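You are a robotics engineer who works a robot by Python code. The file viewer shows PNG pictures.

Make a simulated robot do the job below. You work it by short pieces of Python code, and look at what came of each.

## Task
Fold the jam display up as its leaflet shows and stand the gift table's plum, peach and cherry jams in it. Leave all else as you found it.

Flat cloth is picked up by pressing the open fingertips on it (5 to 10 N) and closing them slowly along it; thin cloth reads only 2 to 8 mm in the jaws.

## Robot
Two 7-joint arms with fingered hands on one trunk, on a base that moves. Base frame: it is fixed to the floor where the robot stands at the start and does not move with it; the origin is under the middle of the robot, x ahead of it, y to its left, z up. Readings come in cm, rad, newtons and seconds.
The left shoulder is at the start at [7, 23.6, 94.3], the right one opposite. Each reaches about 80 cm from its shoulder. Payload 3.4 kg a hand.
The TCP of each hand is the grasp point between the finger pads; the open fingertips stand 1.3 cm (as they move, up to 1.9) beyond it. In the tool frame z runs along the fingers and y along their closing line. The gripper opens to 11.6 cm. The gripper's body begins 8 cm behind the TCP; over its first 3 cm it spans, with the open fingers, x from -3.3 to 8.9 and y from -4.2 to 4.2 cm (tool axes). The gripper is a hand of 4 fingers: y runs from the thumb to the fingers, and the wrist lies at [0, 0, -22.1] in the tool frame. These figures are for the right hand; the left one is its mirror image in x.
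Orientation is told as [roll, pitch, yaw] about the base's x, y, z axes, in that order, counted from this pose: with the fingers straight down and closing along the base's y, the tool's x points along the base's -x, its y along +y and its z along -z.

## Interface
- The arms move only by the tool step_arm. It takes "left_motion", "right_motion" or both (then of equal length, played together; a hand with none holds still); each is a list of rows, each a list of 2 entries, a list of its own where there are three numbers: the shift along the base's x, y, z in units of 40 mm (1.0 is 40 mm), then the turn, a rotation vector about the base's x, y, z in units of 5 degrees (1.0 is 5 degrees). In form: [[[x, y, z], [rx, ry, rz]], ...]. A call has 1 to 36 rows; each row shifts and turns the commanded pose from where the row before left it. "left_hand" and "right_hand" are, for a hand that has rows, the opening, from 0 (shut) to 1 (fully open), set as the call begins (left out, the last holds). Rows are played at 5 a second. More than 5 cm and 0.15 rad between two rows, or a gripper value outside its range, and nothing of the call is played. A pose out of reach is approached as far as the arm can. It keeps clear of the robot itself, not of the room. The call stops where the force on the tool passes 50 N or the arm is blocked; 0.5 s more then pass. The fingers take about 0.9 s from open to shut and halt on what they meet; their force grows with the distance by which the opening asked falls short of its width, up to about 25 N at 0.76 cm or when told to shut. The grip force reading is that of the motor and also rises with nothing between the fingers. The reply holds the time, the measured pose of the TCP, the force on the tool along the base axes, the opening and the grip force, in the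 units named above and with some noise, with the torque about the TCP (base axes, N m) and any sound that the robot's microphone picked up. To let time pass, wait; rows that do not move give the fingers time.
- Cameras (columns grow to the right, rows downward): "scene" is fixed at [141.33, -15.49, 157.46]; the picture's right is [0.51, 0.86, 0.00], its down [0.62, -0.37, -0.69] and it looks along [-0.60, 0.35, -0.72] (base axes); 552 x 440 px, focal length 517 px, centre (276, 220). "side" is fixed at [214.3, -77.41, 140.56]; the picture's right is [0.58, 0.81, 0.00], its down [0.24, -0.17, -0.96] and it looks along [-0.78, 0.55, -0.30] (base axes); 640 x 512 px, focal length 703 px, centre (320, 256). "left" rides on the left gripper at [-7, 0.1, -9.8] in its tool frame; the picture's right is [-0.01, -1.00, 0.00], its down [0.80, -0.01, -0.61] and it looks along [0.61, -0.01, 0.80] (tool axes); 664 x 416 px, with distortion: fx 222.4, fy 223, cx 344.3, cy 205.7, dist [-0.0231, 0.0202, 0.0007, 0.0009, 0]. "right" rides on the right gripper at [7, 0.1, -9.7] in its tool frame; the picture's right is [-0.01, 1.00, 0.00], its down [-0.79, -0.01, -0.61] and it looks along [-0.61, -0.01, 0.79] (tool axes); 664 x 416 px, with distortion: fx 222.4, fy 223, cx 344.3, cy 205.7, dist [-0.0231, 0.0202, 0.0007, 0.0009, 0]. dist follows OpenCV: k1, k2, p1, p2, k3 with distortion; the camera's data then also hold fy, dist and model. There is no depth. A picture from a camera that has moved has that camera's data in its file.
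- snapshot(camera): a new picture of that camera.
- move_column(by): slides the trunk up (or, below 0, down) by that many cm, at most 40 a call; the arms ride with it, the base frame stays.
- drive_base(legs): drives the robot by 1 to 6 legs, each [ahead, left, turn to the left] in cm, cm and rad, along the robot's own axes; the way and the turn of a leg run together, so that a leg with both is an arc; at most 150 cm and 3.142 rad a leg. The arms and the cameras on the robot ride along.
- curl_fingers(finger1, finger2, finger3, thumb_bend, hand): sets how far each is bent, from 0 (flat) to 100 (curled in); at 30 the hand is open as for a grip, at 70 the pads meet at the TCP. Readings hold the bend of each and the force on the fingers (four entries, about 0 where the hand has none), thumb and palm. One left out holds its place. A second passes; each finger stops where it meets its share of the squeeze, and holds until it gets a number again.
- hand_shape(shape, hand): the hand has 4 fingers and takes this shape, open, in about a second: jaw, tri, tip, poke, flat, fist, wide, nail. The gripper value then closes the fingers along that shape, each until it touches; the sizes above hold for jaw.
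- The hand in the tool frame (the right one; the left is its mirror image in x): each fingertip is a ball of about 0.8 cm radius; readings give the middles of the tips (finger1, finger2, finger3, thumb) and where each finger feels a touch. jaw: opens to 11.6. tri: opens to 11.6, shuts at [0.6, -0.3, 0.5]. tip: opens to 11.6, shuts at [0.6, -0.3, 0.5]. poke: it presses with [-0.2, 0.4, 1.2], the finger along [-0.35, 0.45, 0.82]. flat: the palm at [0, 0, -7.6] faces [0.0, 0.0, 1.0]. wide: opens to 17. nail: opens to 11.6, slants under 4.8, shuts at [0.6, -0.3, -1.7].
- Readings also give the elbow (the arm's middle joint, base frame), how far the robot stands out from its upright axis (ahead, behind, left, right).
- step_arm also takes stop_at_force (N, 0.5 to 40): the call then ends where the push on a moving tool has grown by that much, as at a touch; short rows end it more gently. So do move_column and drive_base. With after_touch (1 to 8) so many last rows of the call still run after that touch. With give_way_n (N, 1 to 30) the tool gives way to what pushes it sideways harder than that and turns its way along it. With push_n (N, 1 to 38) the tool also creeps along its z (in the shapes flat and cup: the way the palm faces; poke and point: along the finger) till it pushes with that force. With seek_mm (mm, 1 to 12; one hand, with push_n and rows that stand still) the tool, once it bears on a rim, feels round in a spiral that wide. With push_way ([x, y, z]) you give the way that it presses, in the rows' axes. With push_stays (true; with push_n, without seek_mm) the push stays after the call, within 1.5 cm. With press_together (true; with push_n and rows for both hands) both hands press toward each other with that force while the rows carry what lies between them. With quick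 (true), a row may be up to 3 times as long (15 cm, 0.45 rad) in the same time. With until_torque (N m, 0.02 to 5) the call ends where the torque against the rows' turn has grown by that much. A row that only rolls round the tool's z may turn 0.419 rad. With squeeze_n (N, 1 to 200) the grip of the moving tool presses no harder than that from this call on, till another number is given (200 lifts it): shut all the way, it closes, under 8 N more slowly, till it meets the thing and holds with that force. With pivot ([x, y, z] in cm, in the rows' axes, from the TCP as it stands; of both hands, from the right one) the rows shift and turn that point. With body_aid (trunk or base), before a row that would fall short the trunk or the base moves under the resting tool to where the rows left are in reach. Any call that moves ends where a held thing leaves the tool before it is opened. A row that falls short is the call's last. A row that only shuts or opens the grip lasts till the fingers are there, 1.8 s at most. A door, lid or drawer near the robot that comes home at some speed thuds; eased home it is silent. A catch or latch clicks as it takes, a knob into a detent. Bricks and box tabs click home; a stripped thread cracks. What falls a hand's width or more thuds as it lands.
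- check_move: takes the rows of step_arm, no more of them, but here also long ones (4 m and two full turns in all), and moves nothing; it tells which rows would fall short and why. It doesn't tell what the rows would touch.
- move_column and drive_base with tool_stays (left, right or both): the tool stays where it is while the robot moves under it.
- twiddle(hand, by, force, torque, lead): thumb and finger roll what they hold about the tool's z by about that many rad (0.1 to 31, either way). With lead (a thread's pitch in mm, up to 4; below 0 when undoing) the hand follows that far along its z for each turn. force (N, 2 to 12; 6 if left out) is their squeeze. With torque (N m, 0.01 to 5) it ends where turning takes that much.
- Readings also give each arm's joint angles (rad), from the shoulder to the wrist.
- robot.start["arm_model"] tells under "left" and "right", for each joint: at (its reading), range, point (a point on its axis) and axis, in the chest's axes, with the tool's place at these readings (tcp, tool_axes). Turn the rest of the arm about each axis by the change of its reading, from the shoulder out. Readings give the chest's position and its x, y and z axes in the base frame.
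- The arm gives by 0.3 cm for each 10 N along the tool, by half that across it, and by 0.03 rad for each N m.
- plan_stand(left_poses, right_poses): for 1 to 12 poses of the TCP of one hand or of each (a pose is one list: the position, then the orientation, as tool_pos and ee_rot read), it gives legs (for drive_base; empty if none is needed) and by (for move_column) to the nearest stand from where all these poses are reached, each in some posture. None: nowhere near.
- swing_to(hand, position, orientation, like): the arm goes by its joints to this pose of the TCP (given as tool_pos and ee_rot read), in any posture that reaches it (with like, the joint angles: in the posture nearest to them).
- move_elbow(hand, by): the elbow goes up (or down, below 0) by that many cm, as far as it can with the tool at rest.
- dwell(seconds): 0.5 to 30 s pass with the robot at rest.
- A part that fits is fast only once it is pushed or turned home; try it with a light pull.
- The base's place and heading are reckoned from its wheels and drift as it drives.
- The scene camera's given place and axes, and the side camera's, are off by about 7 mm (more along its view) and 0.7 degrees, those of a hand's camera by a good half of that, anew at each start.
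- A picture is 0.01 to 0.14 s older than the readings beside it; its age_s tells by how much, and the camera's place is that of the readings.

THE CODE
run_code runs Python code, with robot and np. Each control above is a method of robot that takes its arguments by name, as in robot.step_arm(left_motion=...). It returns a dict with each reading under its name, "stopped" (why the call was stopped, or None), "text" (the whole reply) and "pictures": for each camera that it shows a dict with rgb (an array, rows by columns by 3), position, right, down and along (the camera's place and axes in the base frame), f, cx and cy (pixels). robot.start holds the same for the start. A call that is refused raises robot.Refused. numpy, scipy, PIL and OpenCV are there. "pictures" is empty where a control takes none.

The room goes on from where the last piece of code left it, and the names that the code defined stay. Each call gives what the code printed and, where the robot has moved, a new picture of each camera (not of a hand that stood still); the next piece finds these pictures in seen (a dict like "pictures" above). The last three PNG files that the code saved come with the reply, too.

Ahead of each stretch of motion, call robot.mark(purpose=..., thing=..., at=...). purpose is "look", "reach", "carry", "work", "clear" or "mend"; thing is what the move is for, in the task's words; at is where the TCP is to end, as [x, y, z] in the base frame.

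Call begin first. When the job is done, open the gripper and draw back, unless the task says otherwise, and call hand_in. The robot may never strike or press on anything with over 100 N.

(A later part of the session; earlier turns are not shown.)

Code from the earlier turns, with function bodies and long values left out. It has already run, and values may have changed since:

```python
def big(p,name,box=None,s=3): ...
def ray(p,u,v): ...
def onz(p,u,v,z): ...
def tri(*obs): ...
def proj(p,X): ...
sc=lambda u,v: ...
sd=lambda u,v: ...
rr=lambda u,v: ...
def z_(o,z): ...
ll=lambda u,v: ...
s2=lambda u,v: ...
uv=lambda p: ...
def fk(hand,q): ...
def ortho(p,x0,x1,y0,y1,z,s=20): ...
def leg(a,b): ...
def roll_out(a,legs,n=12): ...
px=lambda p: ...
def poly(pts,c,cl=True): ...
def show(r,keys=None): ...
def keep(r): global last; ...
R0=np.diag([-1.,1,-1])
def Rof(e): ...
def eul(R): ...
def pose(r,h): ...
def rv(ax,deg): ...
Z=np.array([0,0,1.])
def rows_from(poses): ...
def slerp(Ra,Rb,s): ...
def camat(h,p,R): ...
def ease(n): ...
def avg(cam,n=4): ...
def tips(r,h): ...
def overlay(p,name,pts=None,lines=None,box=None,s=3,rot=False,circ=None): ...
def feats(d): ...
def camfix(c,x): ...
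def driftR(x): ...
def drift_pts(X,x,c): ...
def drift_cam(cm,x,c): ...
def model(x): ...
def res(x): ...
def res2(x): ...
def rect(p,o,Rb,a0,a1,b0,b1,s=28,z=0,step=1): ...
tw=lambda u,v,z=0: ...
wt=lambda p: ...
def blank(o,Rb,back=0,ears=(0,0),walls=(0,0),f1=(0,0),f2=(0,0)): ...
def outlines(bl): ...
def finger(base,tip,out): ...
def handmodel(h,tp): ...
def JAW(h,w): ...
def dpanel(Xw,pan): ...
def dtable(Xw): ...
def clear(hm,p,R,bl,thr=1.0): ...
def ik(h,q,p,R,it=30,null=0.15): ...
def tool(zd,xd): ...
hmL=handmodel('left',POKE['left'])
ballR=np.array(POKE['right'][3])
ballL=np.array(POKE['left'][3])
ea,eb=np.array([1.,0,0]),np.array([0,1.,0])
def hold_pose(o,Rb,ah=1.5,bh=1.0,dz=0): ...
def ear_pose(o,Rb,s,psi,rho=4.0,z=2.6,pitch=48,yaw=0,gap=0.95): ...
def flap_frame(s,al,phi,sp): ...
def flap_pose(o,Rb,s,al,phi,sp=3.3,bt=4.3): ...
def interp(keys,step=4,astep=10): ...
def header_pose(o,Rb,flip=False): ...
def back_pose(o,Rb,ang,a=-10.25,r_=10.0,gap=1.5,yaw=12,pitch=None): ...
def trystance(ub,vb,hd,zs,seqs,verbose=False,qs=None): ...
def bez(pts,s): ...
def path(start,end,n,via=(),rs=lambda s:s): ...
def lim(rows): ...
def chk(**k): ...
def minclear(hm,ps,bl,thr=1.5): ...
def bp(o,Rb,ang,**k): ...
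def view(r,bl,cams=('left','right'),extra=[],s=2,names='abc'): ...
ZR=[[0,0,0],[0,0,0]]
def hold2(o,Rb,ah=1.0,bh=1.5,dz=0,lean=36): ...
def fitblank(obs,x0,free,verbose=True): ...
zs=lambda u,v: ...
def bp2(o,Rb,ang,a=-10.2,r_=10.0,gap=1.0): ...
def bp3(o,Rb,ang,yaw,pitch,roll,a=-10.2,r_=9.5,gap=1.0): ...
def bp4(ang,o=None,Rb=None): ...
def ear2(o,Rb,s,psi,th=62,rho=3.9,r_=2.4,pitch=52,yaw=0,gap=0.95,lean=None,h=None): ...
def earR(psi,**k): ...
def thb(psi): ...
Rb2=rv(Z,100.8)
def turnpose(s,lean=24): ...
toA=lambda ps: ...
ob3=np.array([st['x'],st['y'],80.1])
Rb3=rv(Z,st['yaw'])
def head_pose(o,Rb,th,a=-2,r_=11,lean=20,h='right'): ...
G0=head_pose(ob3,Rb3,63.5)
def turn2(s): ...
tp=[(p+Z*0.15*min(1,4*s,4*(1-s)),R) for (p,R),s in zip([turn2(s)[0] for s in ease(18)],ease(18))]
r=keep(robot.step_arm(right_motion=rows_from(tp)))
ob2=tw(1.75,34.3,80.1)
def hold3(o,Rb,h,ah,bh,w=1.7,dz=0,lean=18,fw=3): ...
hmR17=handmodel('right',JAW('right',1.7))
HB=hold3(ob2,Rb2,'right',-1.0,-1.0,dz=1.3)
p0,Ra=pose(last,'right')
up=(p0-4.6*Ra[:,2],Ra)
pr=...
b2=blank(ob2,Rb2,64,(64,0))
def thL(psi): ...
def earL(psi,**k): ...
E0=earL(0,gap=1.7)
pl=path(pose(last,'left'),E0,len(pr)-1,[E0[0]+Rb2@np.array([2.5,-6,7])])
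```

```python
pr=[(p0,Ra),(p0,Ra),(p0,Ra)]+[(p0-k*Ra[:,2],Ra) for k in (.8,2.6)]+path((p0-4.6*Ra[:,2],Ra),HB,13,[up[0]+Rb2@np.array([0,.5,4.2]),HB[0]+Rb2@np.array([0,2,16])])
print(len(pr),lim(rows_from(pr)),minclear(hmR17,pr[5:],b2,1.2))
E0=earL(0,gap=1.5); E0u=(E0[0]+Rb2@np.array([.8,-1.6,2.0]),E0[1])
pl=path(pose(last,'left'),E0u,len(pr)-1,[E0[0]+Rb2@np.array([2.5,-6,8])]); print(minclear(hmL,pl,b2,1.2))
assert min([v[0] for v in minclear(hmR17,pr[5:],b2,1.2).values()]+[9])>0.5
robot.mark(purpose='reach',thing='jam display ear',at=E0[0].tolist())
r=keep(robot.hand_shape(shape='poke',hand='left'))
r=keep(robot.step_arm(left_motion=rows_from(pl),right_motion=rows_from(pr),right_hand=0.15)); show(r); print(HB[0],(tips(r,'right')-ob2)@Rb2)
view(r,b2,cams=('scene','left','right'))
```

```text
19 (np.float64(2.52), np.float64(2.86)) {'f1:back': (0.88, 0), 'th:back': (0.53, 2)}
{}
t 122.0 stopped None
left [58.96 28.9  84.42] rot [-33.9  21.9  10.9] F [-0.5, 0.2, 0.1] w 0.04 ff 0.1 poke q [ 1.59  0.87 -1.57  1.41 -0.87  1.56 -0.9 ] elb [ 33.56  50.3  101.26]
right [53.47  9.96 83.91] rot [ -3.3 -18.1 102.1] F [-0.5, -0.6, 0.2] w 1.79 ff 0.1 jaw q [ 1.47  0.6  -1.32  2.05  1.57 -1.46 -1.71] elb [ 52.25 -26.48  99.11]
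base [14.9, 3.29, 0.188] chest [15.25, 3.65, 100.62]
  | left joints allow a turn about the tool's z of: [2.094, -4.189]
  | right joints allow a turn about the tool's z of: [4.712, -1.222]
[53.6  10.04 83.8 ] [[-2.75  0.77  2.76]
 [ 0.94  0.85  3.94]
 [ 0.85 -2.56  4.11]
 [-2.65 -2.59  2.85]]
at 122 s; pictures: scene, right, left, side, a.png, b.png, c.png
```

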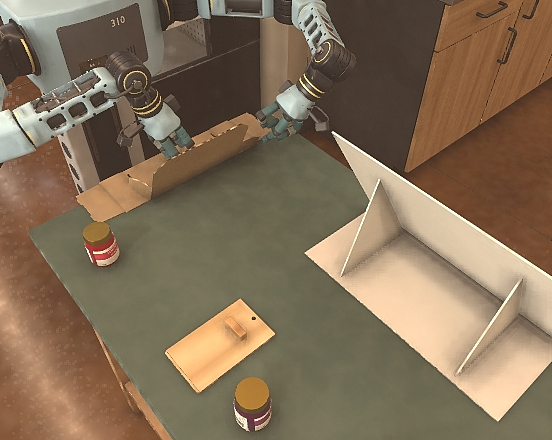

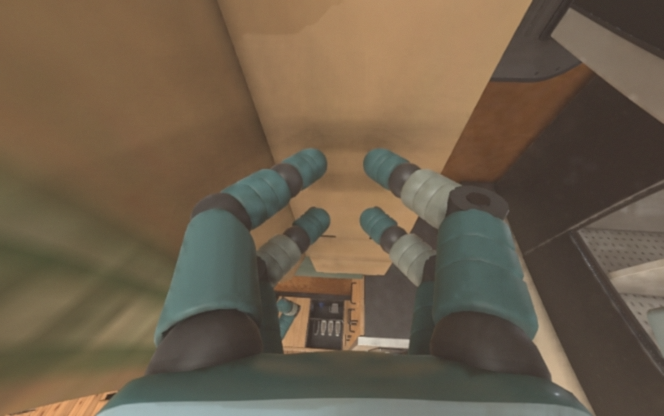

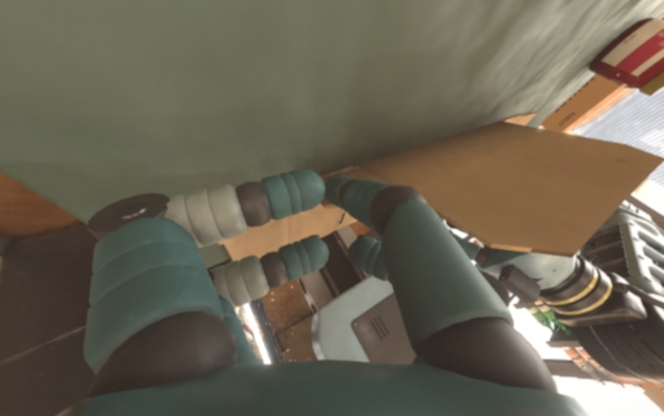

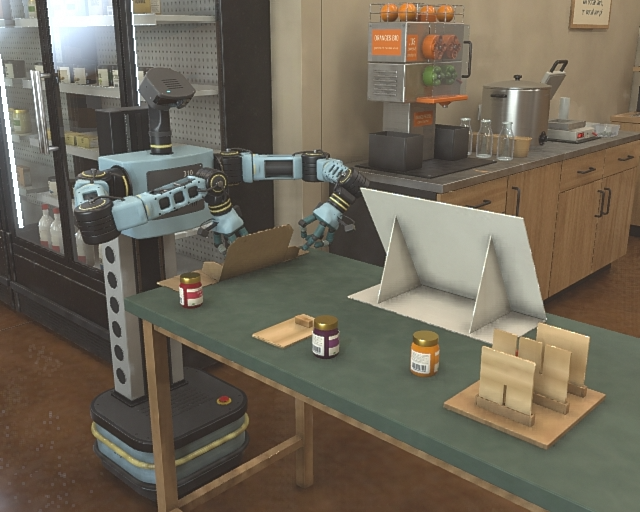

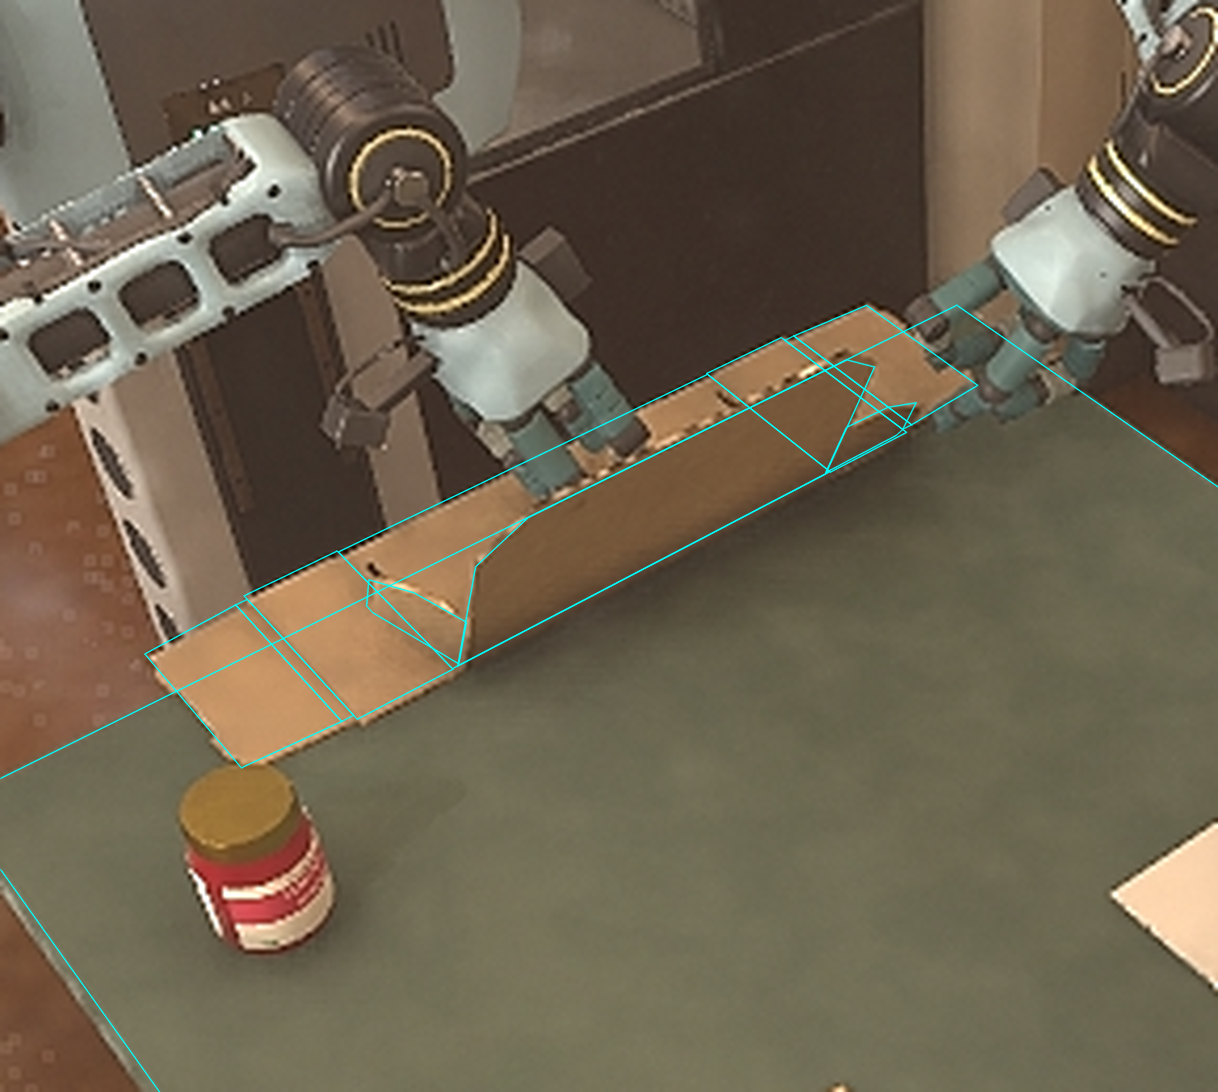

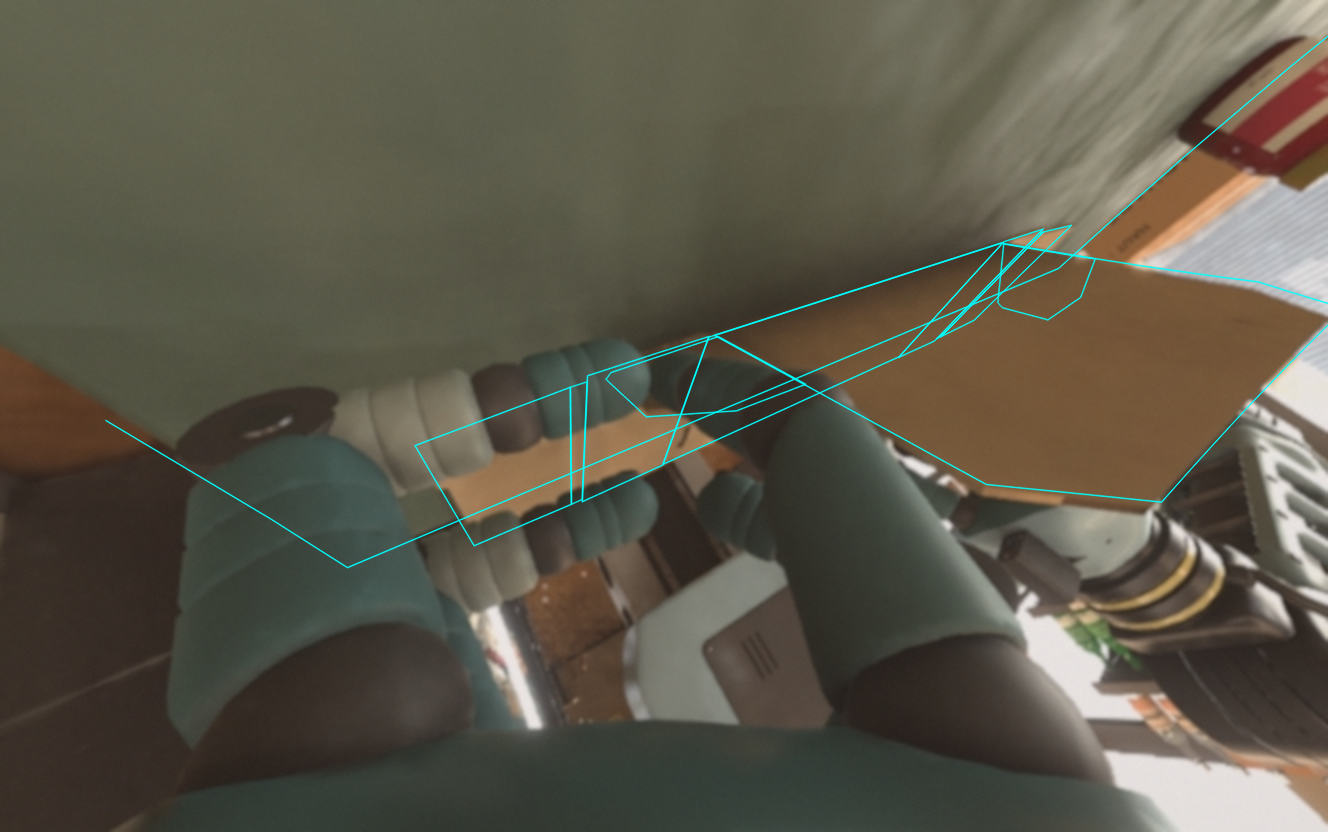

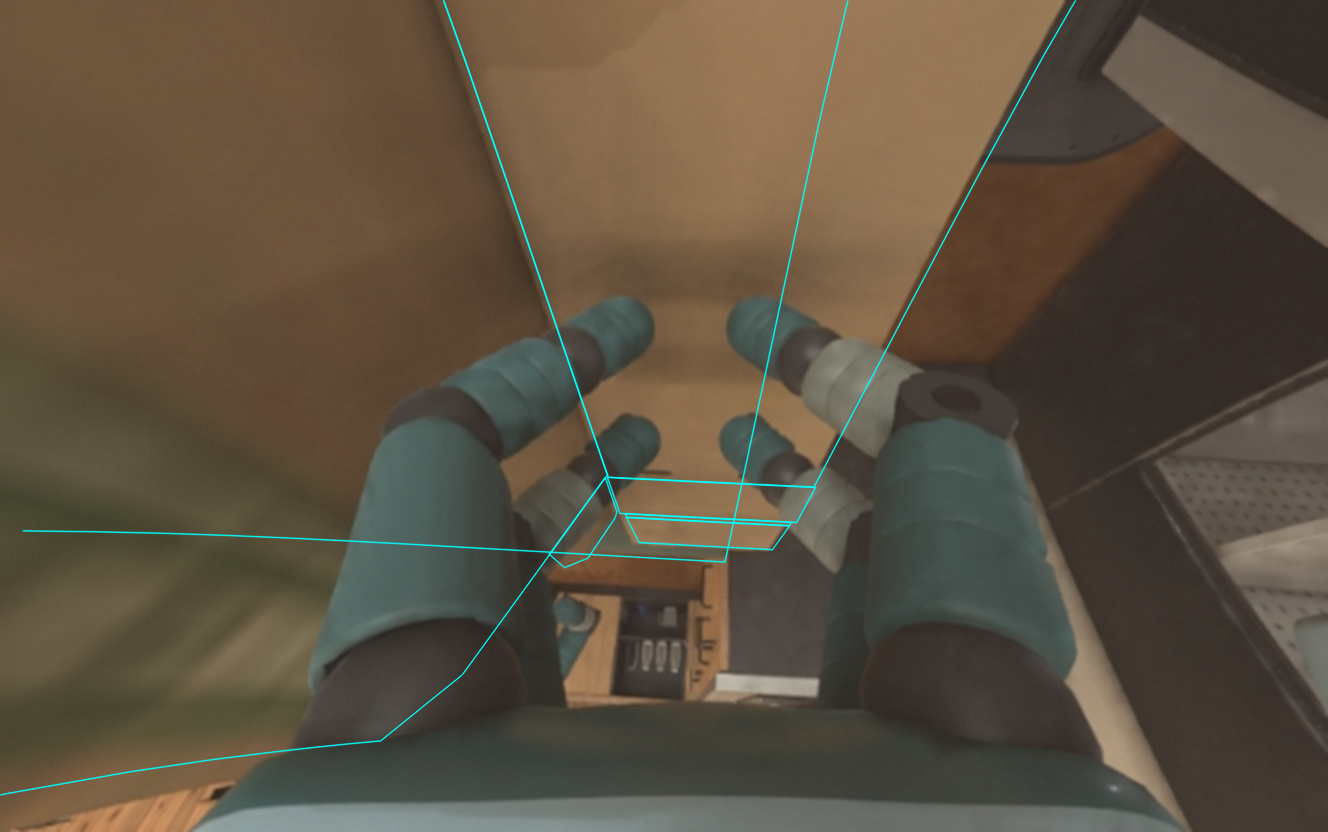

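```python
robot.mark(purpose='work',thing='jam display ear',at=earL(130)[0].tolist())
r=keep(robot.step_arm(right_motion=[[[0,0,k/4],[0,0,0]] for k in (-.6,-.65,-.35)]))
r=keep(robot.step_arm(right_motion=[ZR]*5,push_n=20,push_way=[0,0,-1],push_stays=True)); show(r); print((tips(r,'right')-ob2)@Rb2,r['right_finger forces'])
assert r['right_ft_force'][2]>14
pl=[pose(last,'left'),((E0u[0]+E0[0])/2+Rb2@np.array([0,-.3,0]),E0[1]),E0]+[earL(t) for t in (0,10,22,38,54,70)]
r=keep(robot.step_arm(left_motion=rows_from(pl))); show(r); print(r['left_finger forces'],r.get('left_touch'),r['right_finger forces'])
view(r,blank(ob2,Rb2,70,(64,70)),cams=('scene','left','right'))
```

```text
t 124.4 stopped None
left [58.71 29.06 84.33] rot [-33.9  21.8  10.9] F [0.7, -0.1, 0.5] w 0.04 ff 0.1 poke q [ 1.59  0.86 -1.57  1.4  -0.87  1.56 -0.91] elb [ 34.13  50.08 100.79]
right [53.35  9.95 82.35] rot [ -2.8 -17.8 101.8] F [-4.1, 2.8, 22.1] w 1.74 ff 0.0 jaw q [ 1.44  0.6  -1.35  2.05  1.54 -1.44 -1.72] elb [ 52.31 -26.97  98.17]
base [14.9, 3.3, 0.188] chest [14.88, 3.54, 100.61]
  | right joints allow a turn about the tool's z of: [4.712, -1.222]
[[-2.71  0.76  1.2 ]
 [ 0.96  0.96  2.38]
 [ 0.86 -2.45  2.53]
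 [-2.65 -2.46  1.28]] [22.1, 0.0, 0.0, 0.0, 0.0, 0.0]
t 126.7 stopped None
left [53.47 25.38 84.16] rot [-34.   16.2  10.5] F [-0.1, 0.5, -0.8] w 0.04 ff 0.2 poke q [ 1.58  1.05 -1.54  1.82 -0.95  1.37 -0.76] elb [ 29.23  52.67 100.59]
right [53.49 10.02 82.35] rot [ -2.9 -17.8 101.8] F [0.3, 2.8, 18.7] w 1.8 ff 0.1 jaw q [ 1.44  0.6  -1.35  2.05  1.54 -1.44 -1.72] elb [ 52.75 -26.7   97.85]
base [14.9, 3.3, 0.188] chest [15.08, 3.51, 100.48]
  | left joints allow a turn about the tool's z of: [2.269, -4.189]
[0.0, 0.0, 0.0, 0.0, 0.8, 0.0] [None, None, None, [0.39, -0.52, 0.69]] [18.6, 0.0, 0.0, 0.0, 0.1, 0.0]
at 127 s; pictures: scene, right, left, side, a.png, b.png, c.png
```

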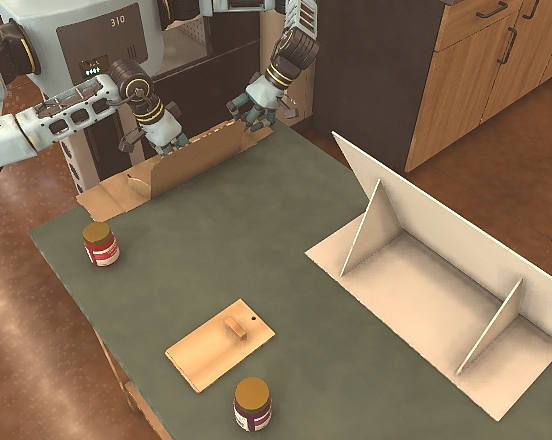

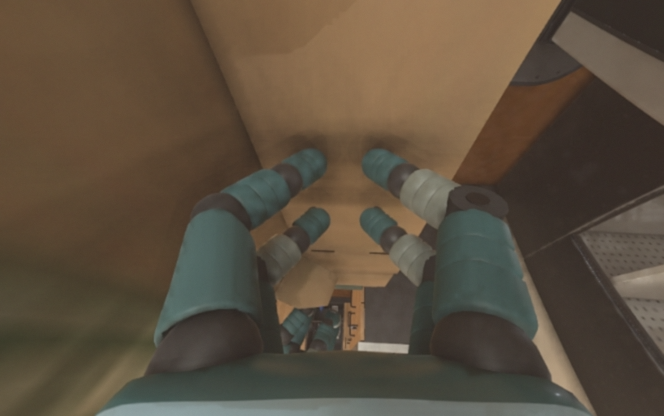

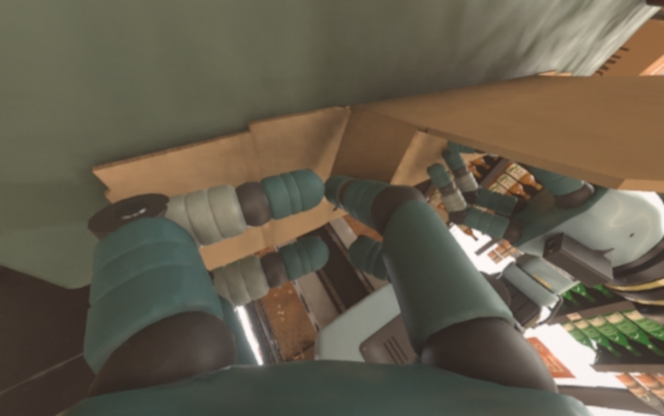

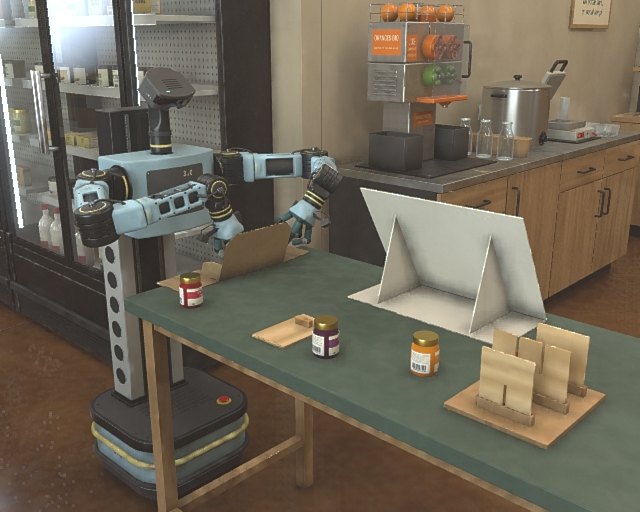

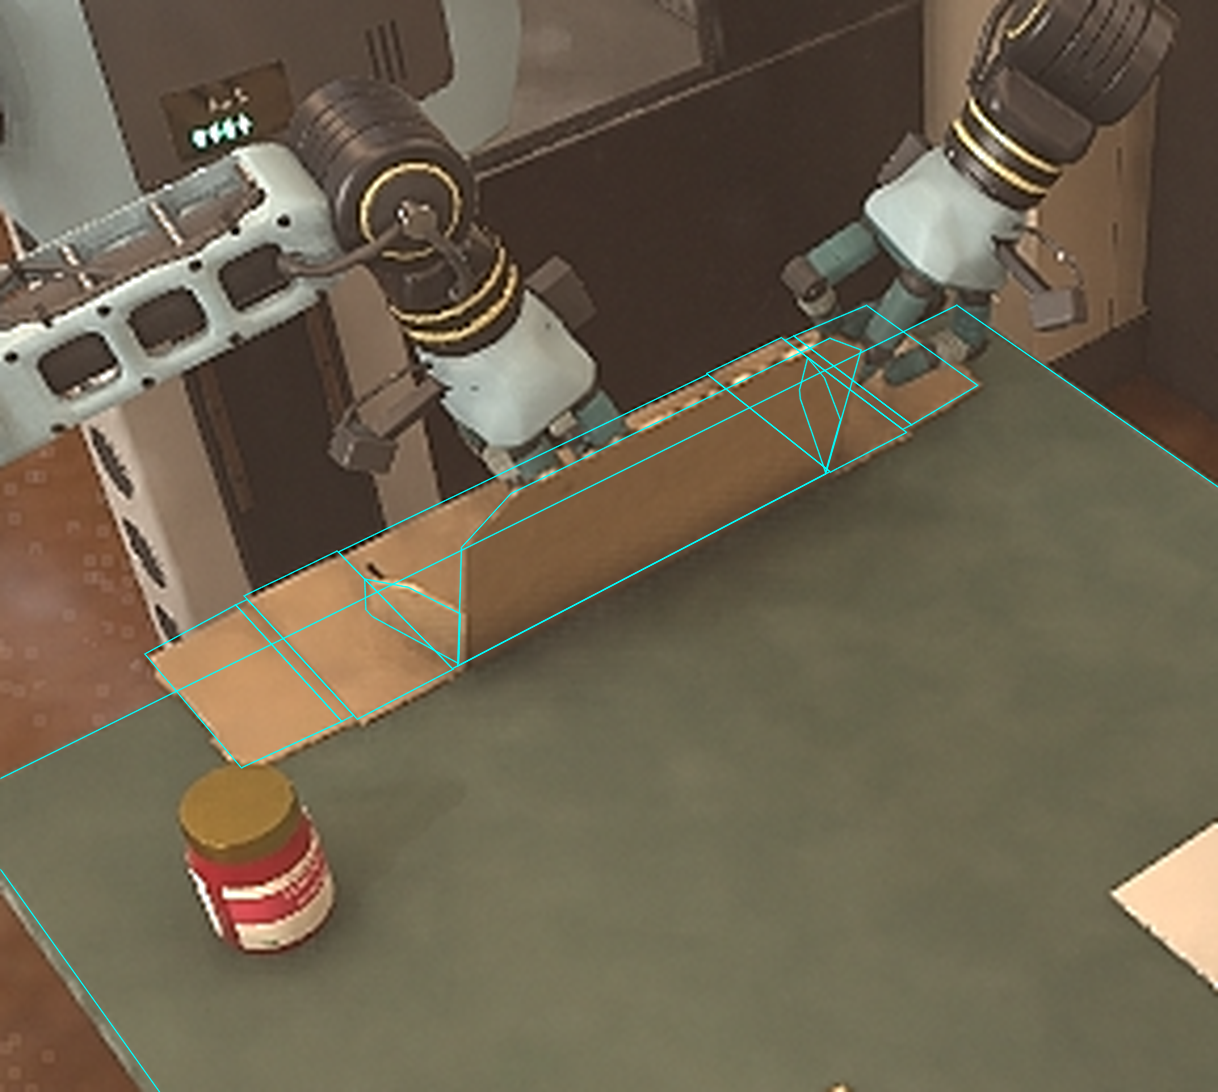

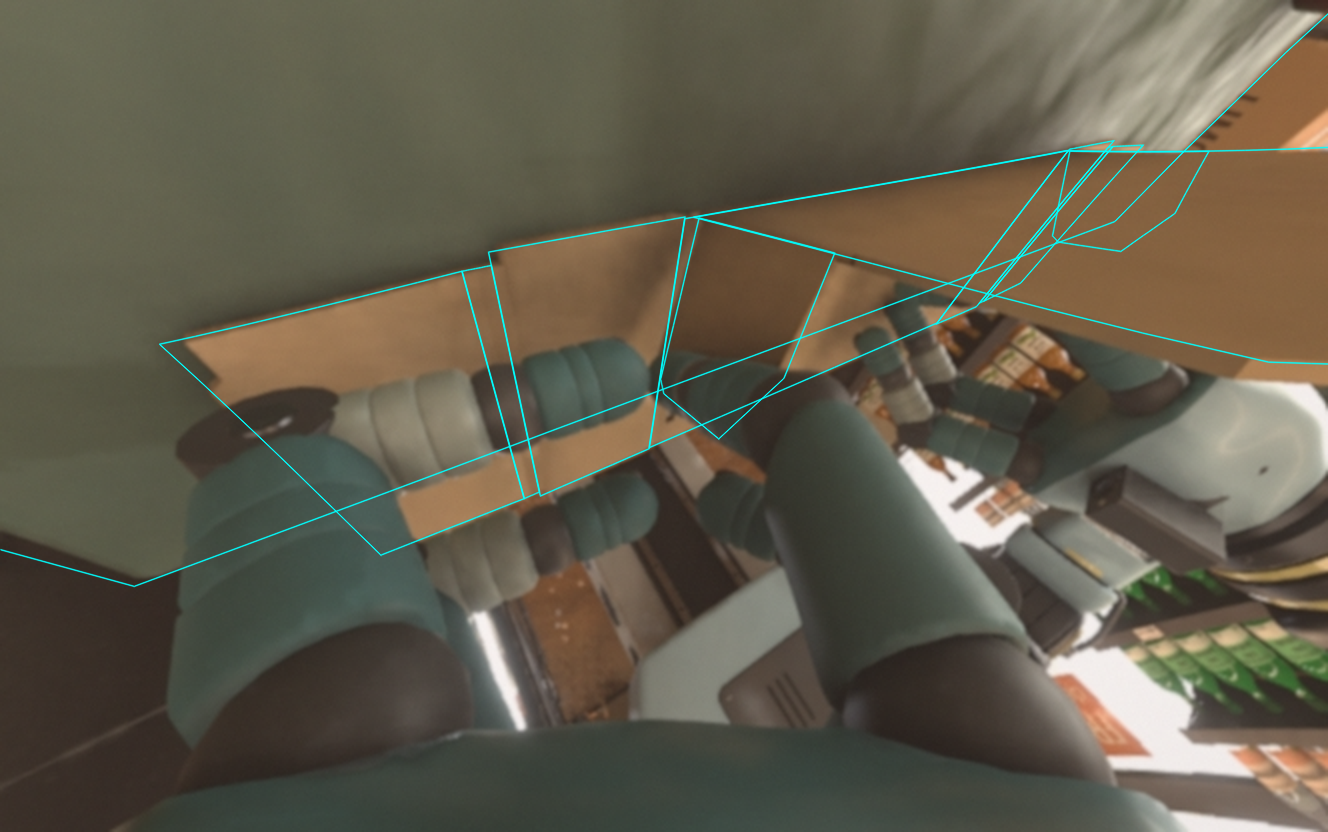

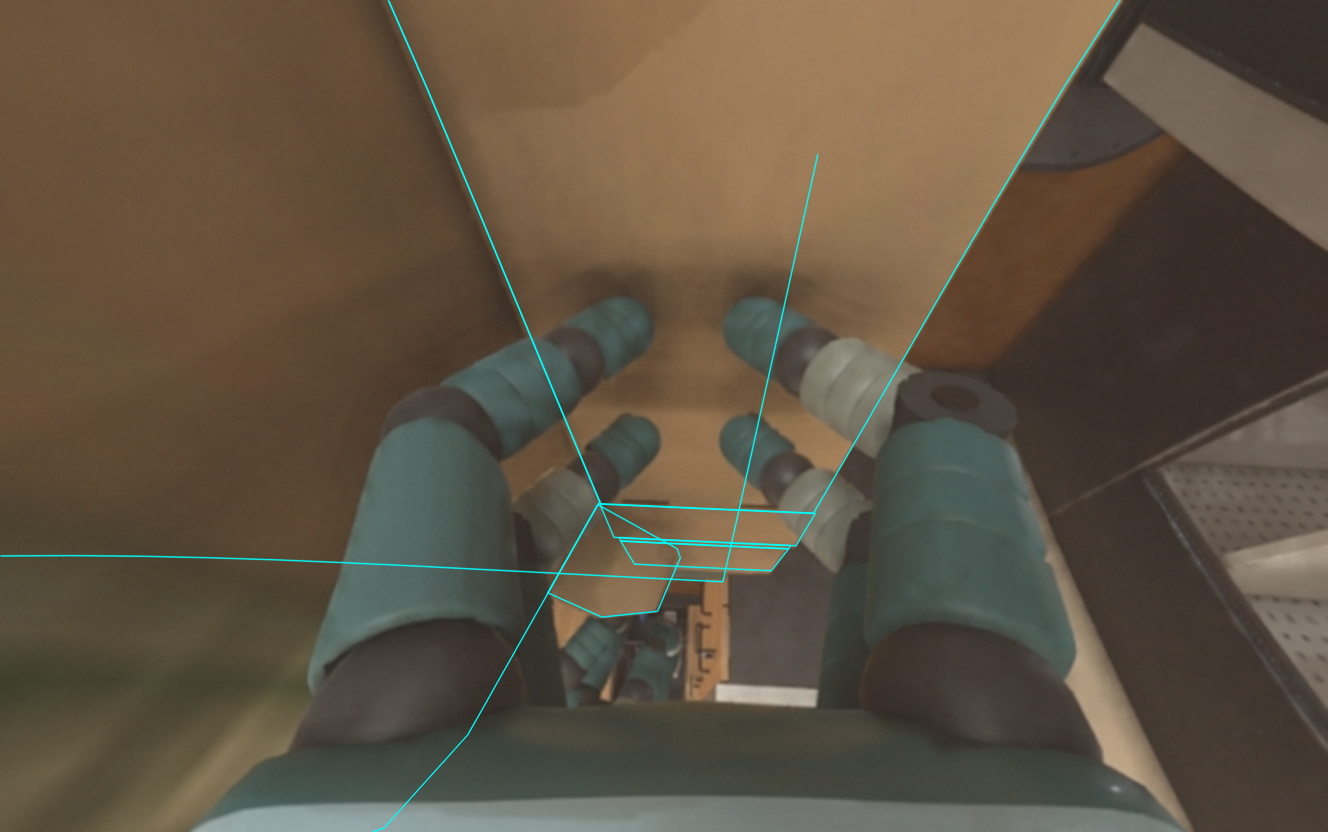

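```python
pl=[pose(last,'left')]+[earL(t) for t in (80,93,106,117,125,130)]
r=keep(robot.step_arm(left_motion=rows_from(pl)+[ZR]*2)); show(r); print(r['left_finger forces'],r.get('left_touch'),r['right_finger forces'])
view(r,blank(ob2,Rb2,69,(64,130)),cams=('left','right'))
def d2(t): return np.array([np.cos(np.radians(t)),np.sin(np.radians(t))])
def wall_poke(o,Rb,s,al,r_=9.85,bq=3.9,gap=None,yaw=None,pitch=None,h='left'):
    gap=np.interp(al,[0,25,50],[1.75,1.2,.95]) if gap is None else gap
    yaw=np.interp(al,[0,40,90],[24,20,8]) if yaw is None else yaw
    pitch=np.interp(al,[0,15,60,115],[-4,0,14,32]) if pitch is None else pitch
    q=r_*d2(al)+gap*d2(al-90)
    ball=o+Rb@np.array([s*(11.85+q[0]),bq,q[1]])
    zd=np.array([-s*np.cos(np.radians(pitch)),0,-np.sin(np.radians(pitch))])
    R=Rb@rv(Z,s*yaw)@tool(zd,[0,-1 if h=='right' else 1,0])
    return ball-R@(ballR if h=='right' else ballL),R
for al in (0,10,25,45,70,90,115):
    p,R=wall_poke(ob2,Rb2,1,al); print(al,clear(hmL,p,R,blank(ob2,Rb2,68,(64,max(64,al)),(0,al)),1.2),wt(p-22.1*R[:,2]))
```

```text
t 130.2 stopped None
left [54.01 21.23 84.55] rot [-34.1  11.2  11.1] F [-1.1, 1.0, 0.0] w 0.04 ff 0.1 poke q [ 1.63  0.99 -1.57  1.91 -1.01  1.24 -0.67] elb [ 30.37  52.35 101.39]
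right [53.4  10.11 82.39] rot [ -2.9 -17.8 101.8] F [1.4, 2.8, 20.2] w 1.74 ff 0.0 jaw q [ 1.44  0.6  -1.34  2.05  1.54 -1.44 -1.72] elb [ 52.75 -26.7   97.85]
base [14.9, 3.29, 0.188] chest [15.08, 3.55, 100.49]
  | left joints allow a turn about the tool's z of: [2.443, -4.014]
[0.0, 0.0, 0.0, 0.1, 0.7, 0.0] [None, None, None, [-1.31, -1.25, -0.48]] [19.7, 0.1, 0.1, 0.0, 0.0, 0.0]
0 {'f1:table': 0.76, 'f3:flap1': 1.06, 'th:flap1': -0.2} [-11.49  76.63  76.7 ]
10 {'f1:table': 0.73, 'f3:flap1': 1.04, 'th:flap1': -0.15} [-11.15  76.95  79.71]
25 {'f1:table': 1.01, 'f3:flap1': 1.04, 'th:flap1': -0.13} [-10.59  76.63  84.34]
45 {'f3:flap1': 1.18, 'th:flap1': 0.04} [-9.5  74.99 89.97]
70 {'th:flap1': 0.05} [-7.09 71.54 95.7 ]
90 {'th:flap1': 0.05} [-5.18 67.67 99.05]
115 {'th:flap1': 0.05} [ -4.97  61.93 101.4 ]
at 130 s; pictures: scene, left, side, a.png, b.png
```

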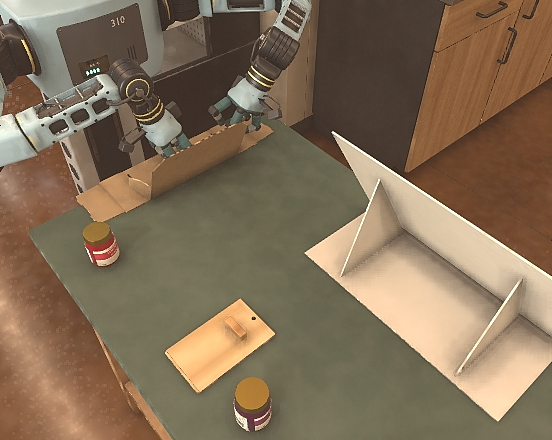

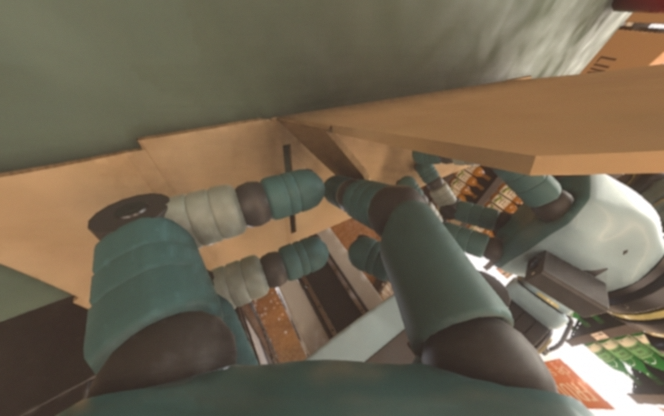

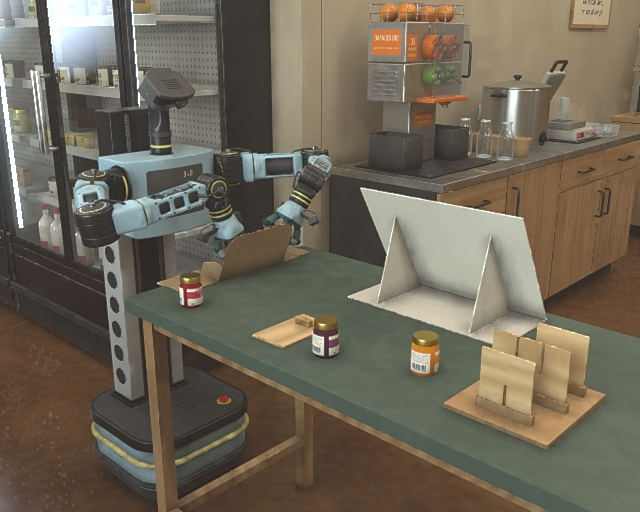

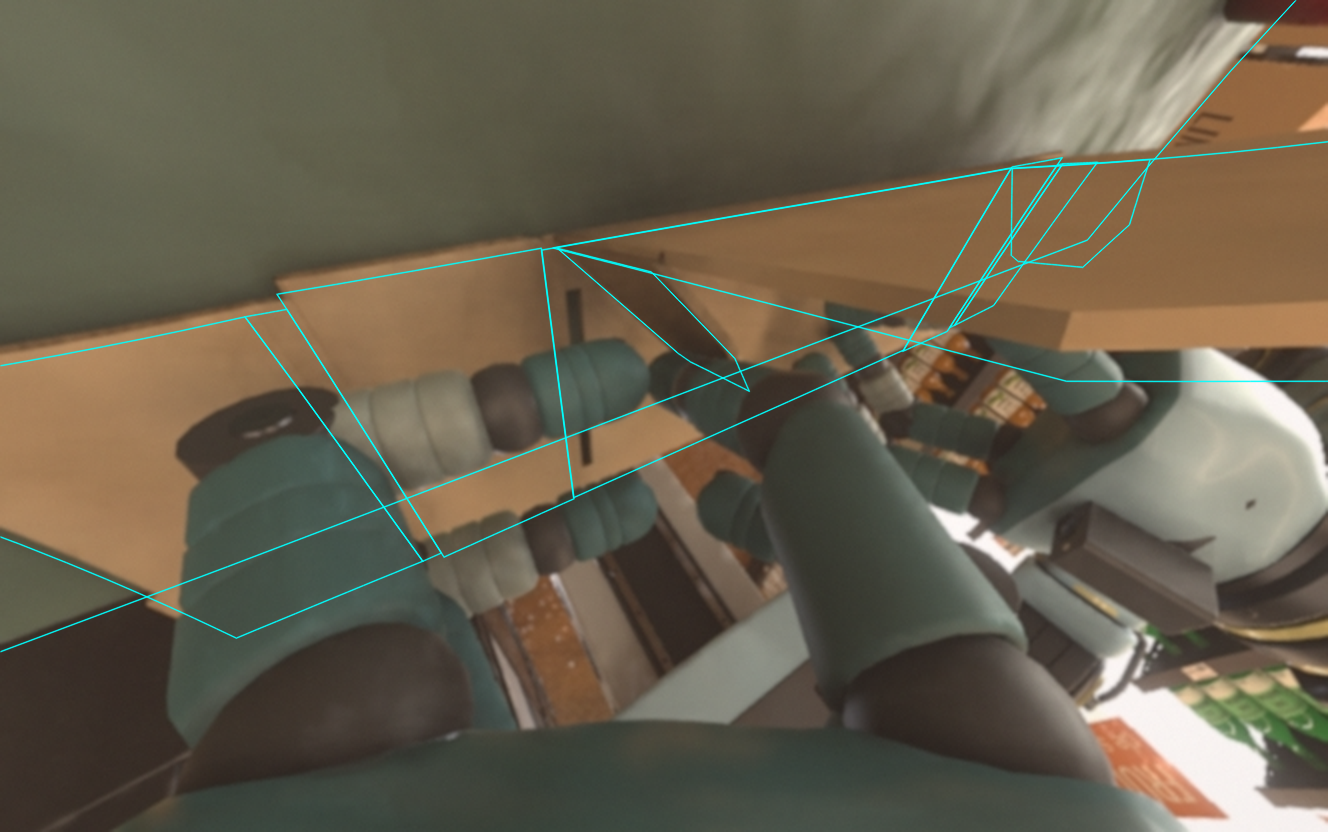

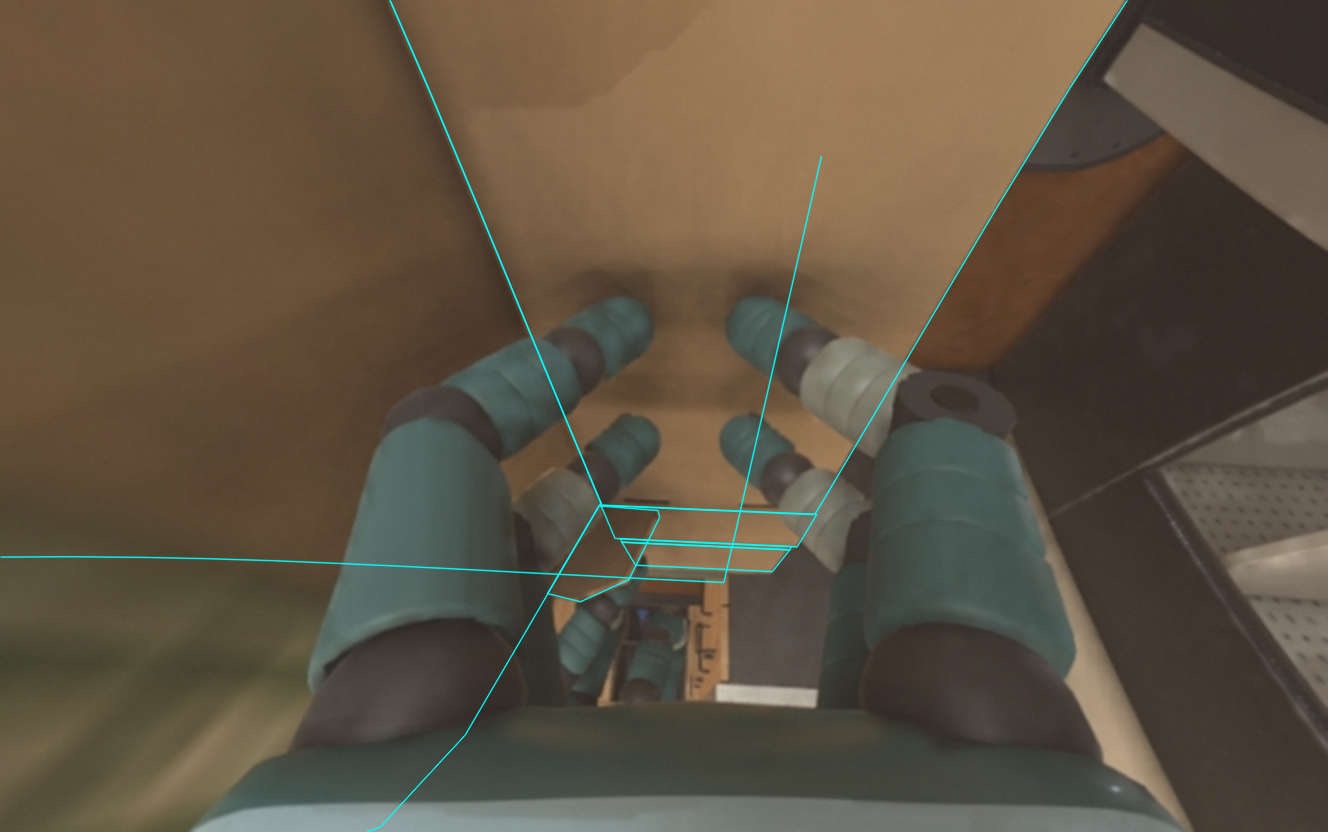

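```python
def wL(al,**k): return wall_poke(ob2,Rb2,1,al,yaw=np.interp(al,[0,40,90],[30,22,10]),bq=np.interp(al,[0,25,60],[3.9,3.7,2.5]),r_=np.interp(al,[0,30,60],[9.8,9.7,9.3]),**k)
e50=earL(52,gap=1.6)
W0=wL(0,gap=2.5); W0o=(W0[0]+Rb2@np.array([3.6,2.6,0]),W0[1])
pl=[pose(last,'left')]+[earL(t) for t in (122,105,86,68)]+[e50]
pl+=path(e50,W0o,14,[e50[0]+Rb2@np.array([4,1,3]),W0o[0]+Rb2@np.array([1.5,1.5,7])],rs=lambda s:min(1,s*1.05))[1:]
b2=blank(ob2,Rb2,68,(64,64))
print(len(pl),lim(rows_from(pl)),minclear(hmL,pl[5:],b2,1.5))
pw=[W0o]+[(W0[0]+Rb2@np.array([3.6,2.6,0])*k,W0[1]) for k in (.65,.3,.05)]+[wL(t) for t in (0,6,14,23,33,43,52)]
print(minclear(hmL,pw[:4],b2,1.5),lim(rows_from(pw)))
chk(left_motion=rows_from(pl+pw[1:]+[wL(t) for t in (70,90,115)]))
```

```text
20 (np.float64(2.06), np.float64(6.76)) {'th:ear1': (1.31, 0), 'f1:table': (1.01, 7)}
{'th:flap1': (0.42, 3), 'f1:table': (1.25, 3), 'th:table': (1.48, 3)} (np.float64(1.87), np.float64(3.76))
every row is in reach
left fingertips at the last pose, as now bent (base frame): [[48.9, 22.5, 89.2], [45.3, 21.1, 89.1], [45.8, 19.9, 91.4], [48.2, 19.1, 88.7]]
at 130 s; pictures: scene, side
```

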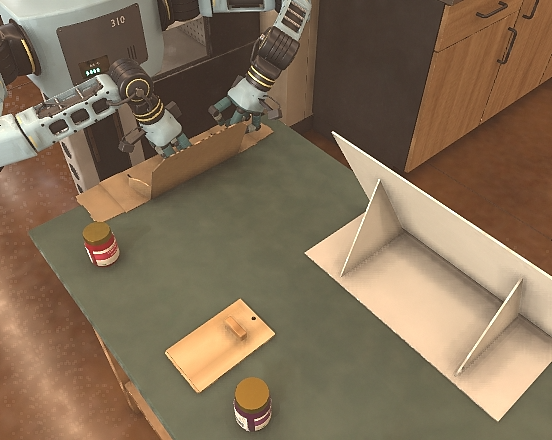

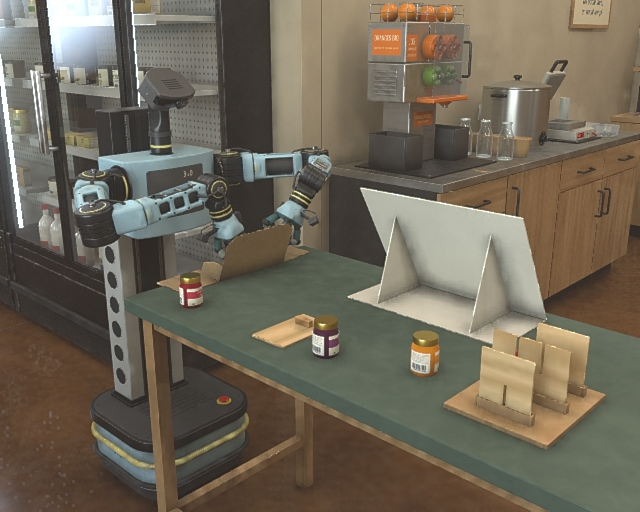

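```python
pl=[pose(last,'left')]+[earL(t) for t in (122,105,86,68)]+[e50]
pl+=path(e50,W0o,14,[e50[0]+Rb2@np.array([4,1,4]),W0o[0]+Rb2@np.array([1.5,1.5,8])],rs=lambda s:min(1,s*1.05))[1:]
robot.mark(purpose='reach',thing='jam display left wall',at=W0[0].tolist())
r=keep(robot.step_arm(left_motion=rows_from(pl))); show(r); print(W0o[0],r['right_finger forces'])
view(r,b2,cams=('scene','left','right'))
```

```text
t 134.6 stopped None
left [40.76 34.74 77.26] rot [-94.1   0.   40.9] F [-0.3, -0.6, 0.8] w 0.04 ff 0.2 poke q [ 1.64  1.94 -2.52  2.05  0.18  1.03 -2.55] elb [ 4.56 52.06 97.51]
right [53.4  10.11 82.39] rot [ -2.9 -17.7 101.9] F [1.3, 1.9, 19.1] w 1.74 ff 0.0 jaw q [ 1.45  0.6  -1.34  2.04  1.55 -1.44 -1.73] elb [ 52.48 -26.69  97.87]
base [14.9, 3.29, 0.188] chest [14.98, 3.65, 100.23]
  | left joints allow a turn about the tool's z of: [0.524, -5.76]
[40.82 34.77 77.49] [19.1, 0.0, 0.1, 0.1, 0.0, 0.0]
at 135 s; pictures: scene, left, side, a.png, b.png, c.png
```

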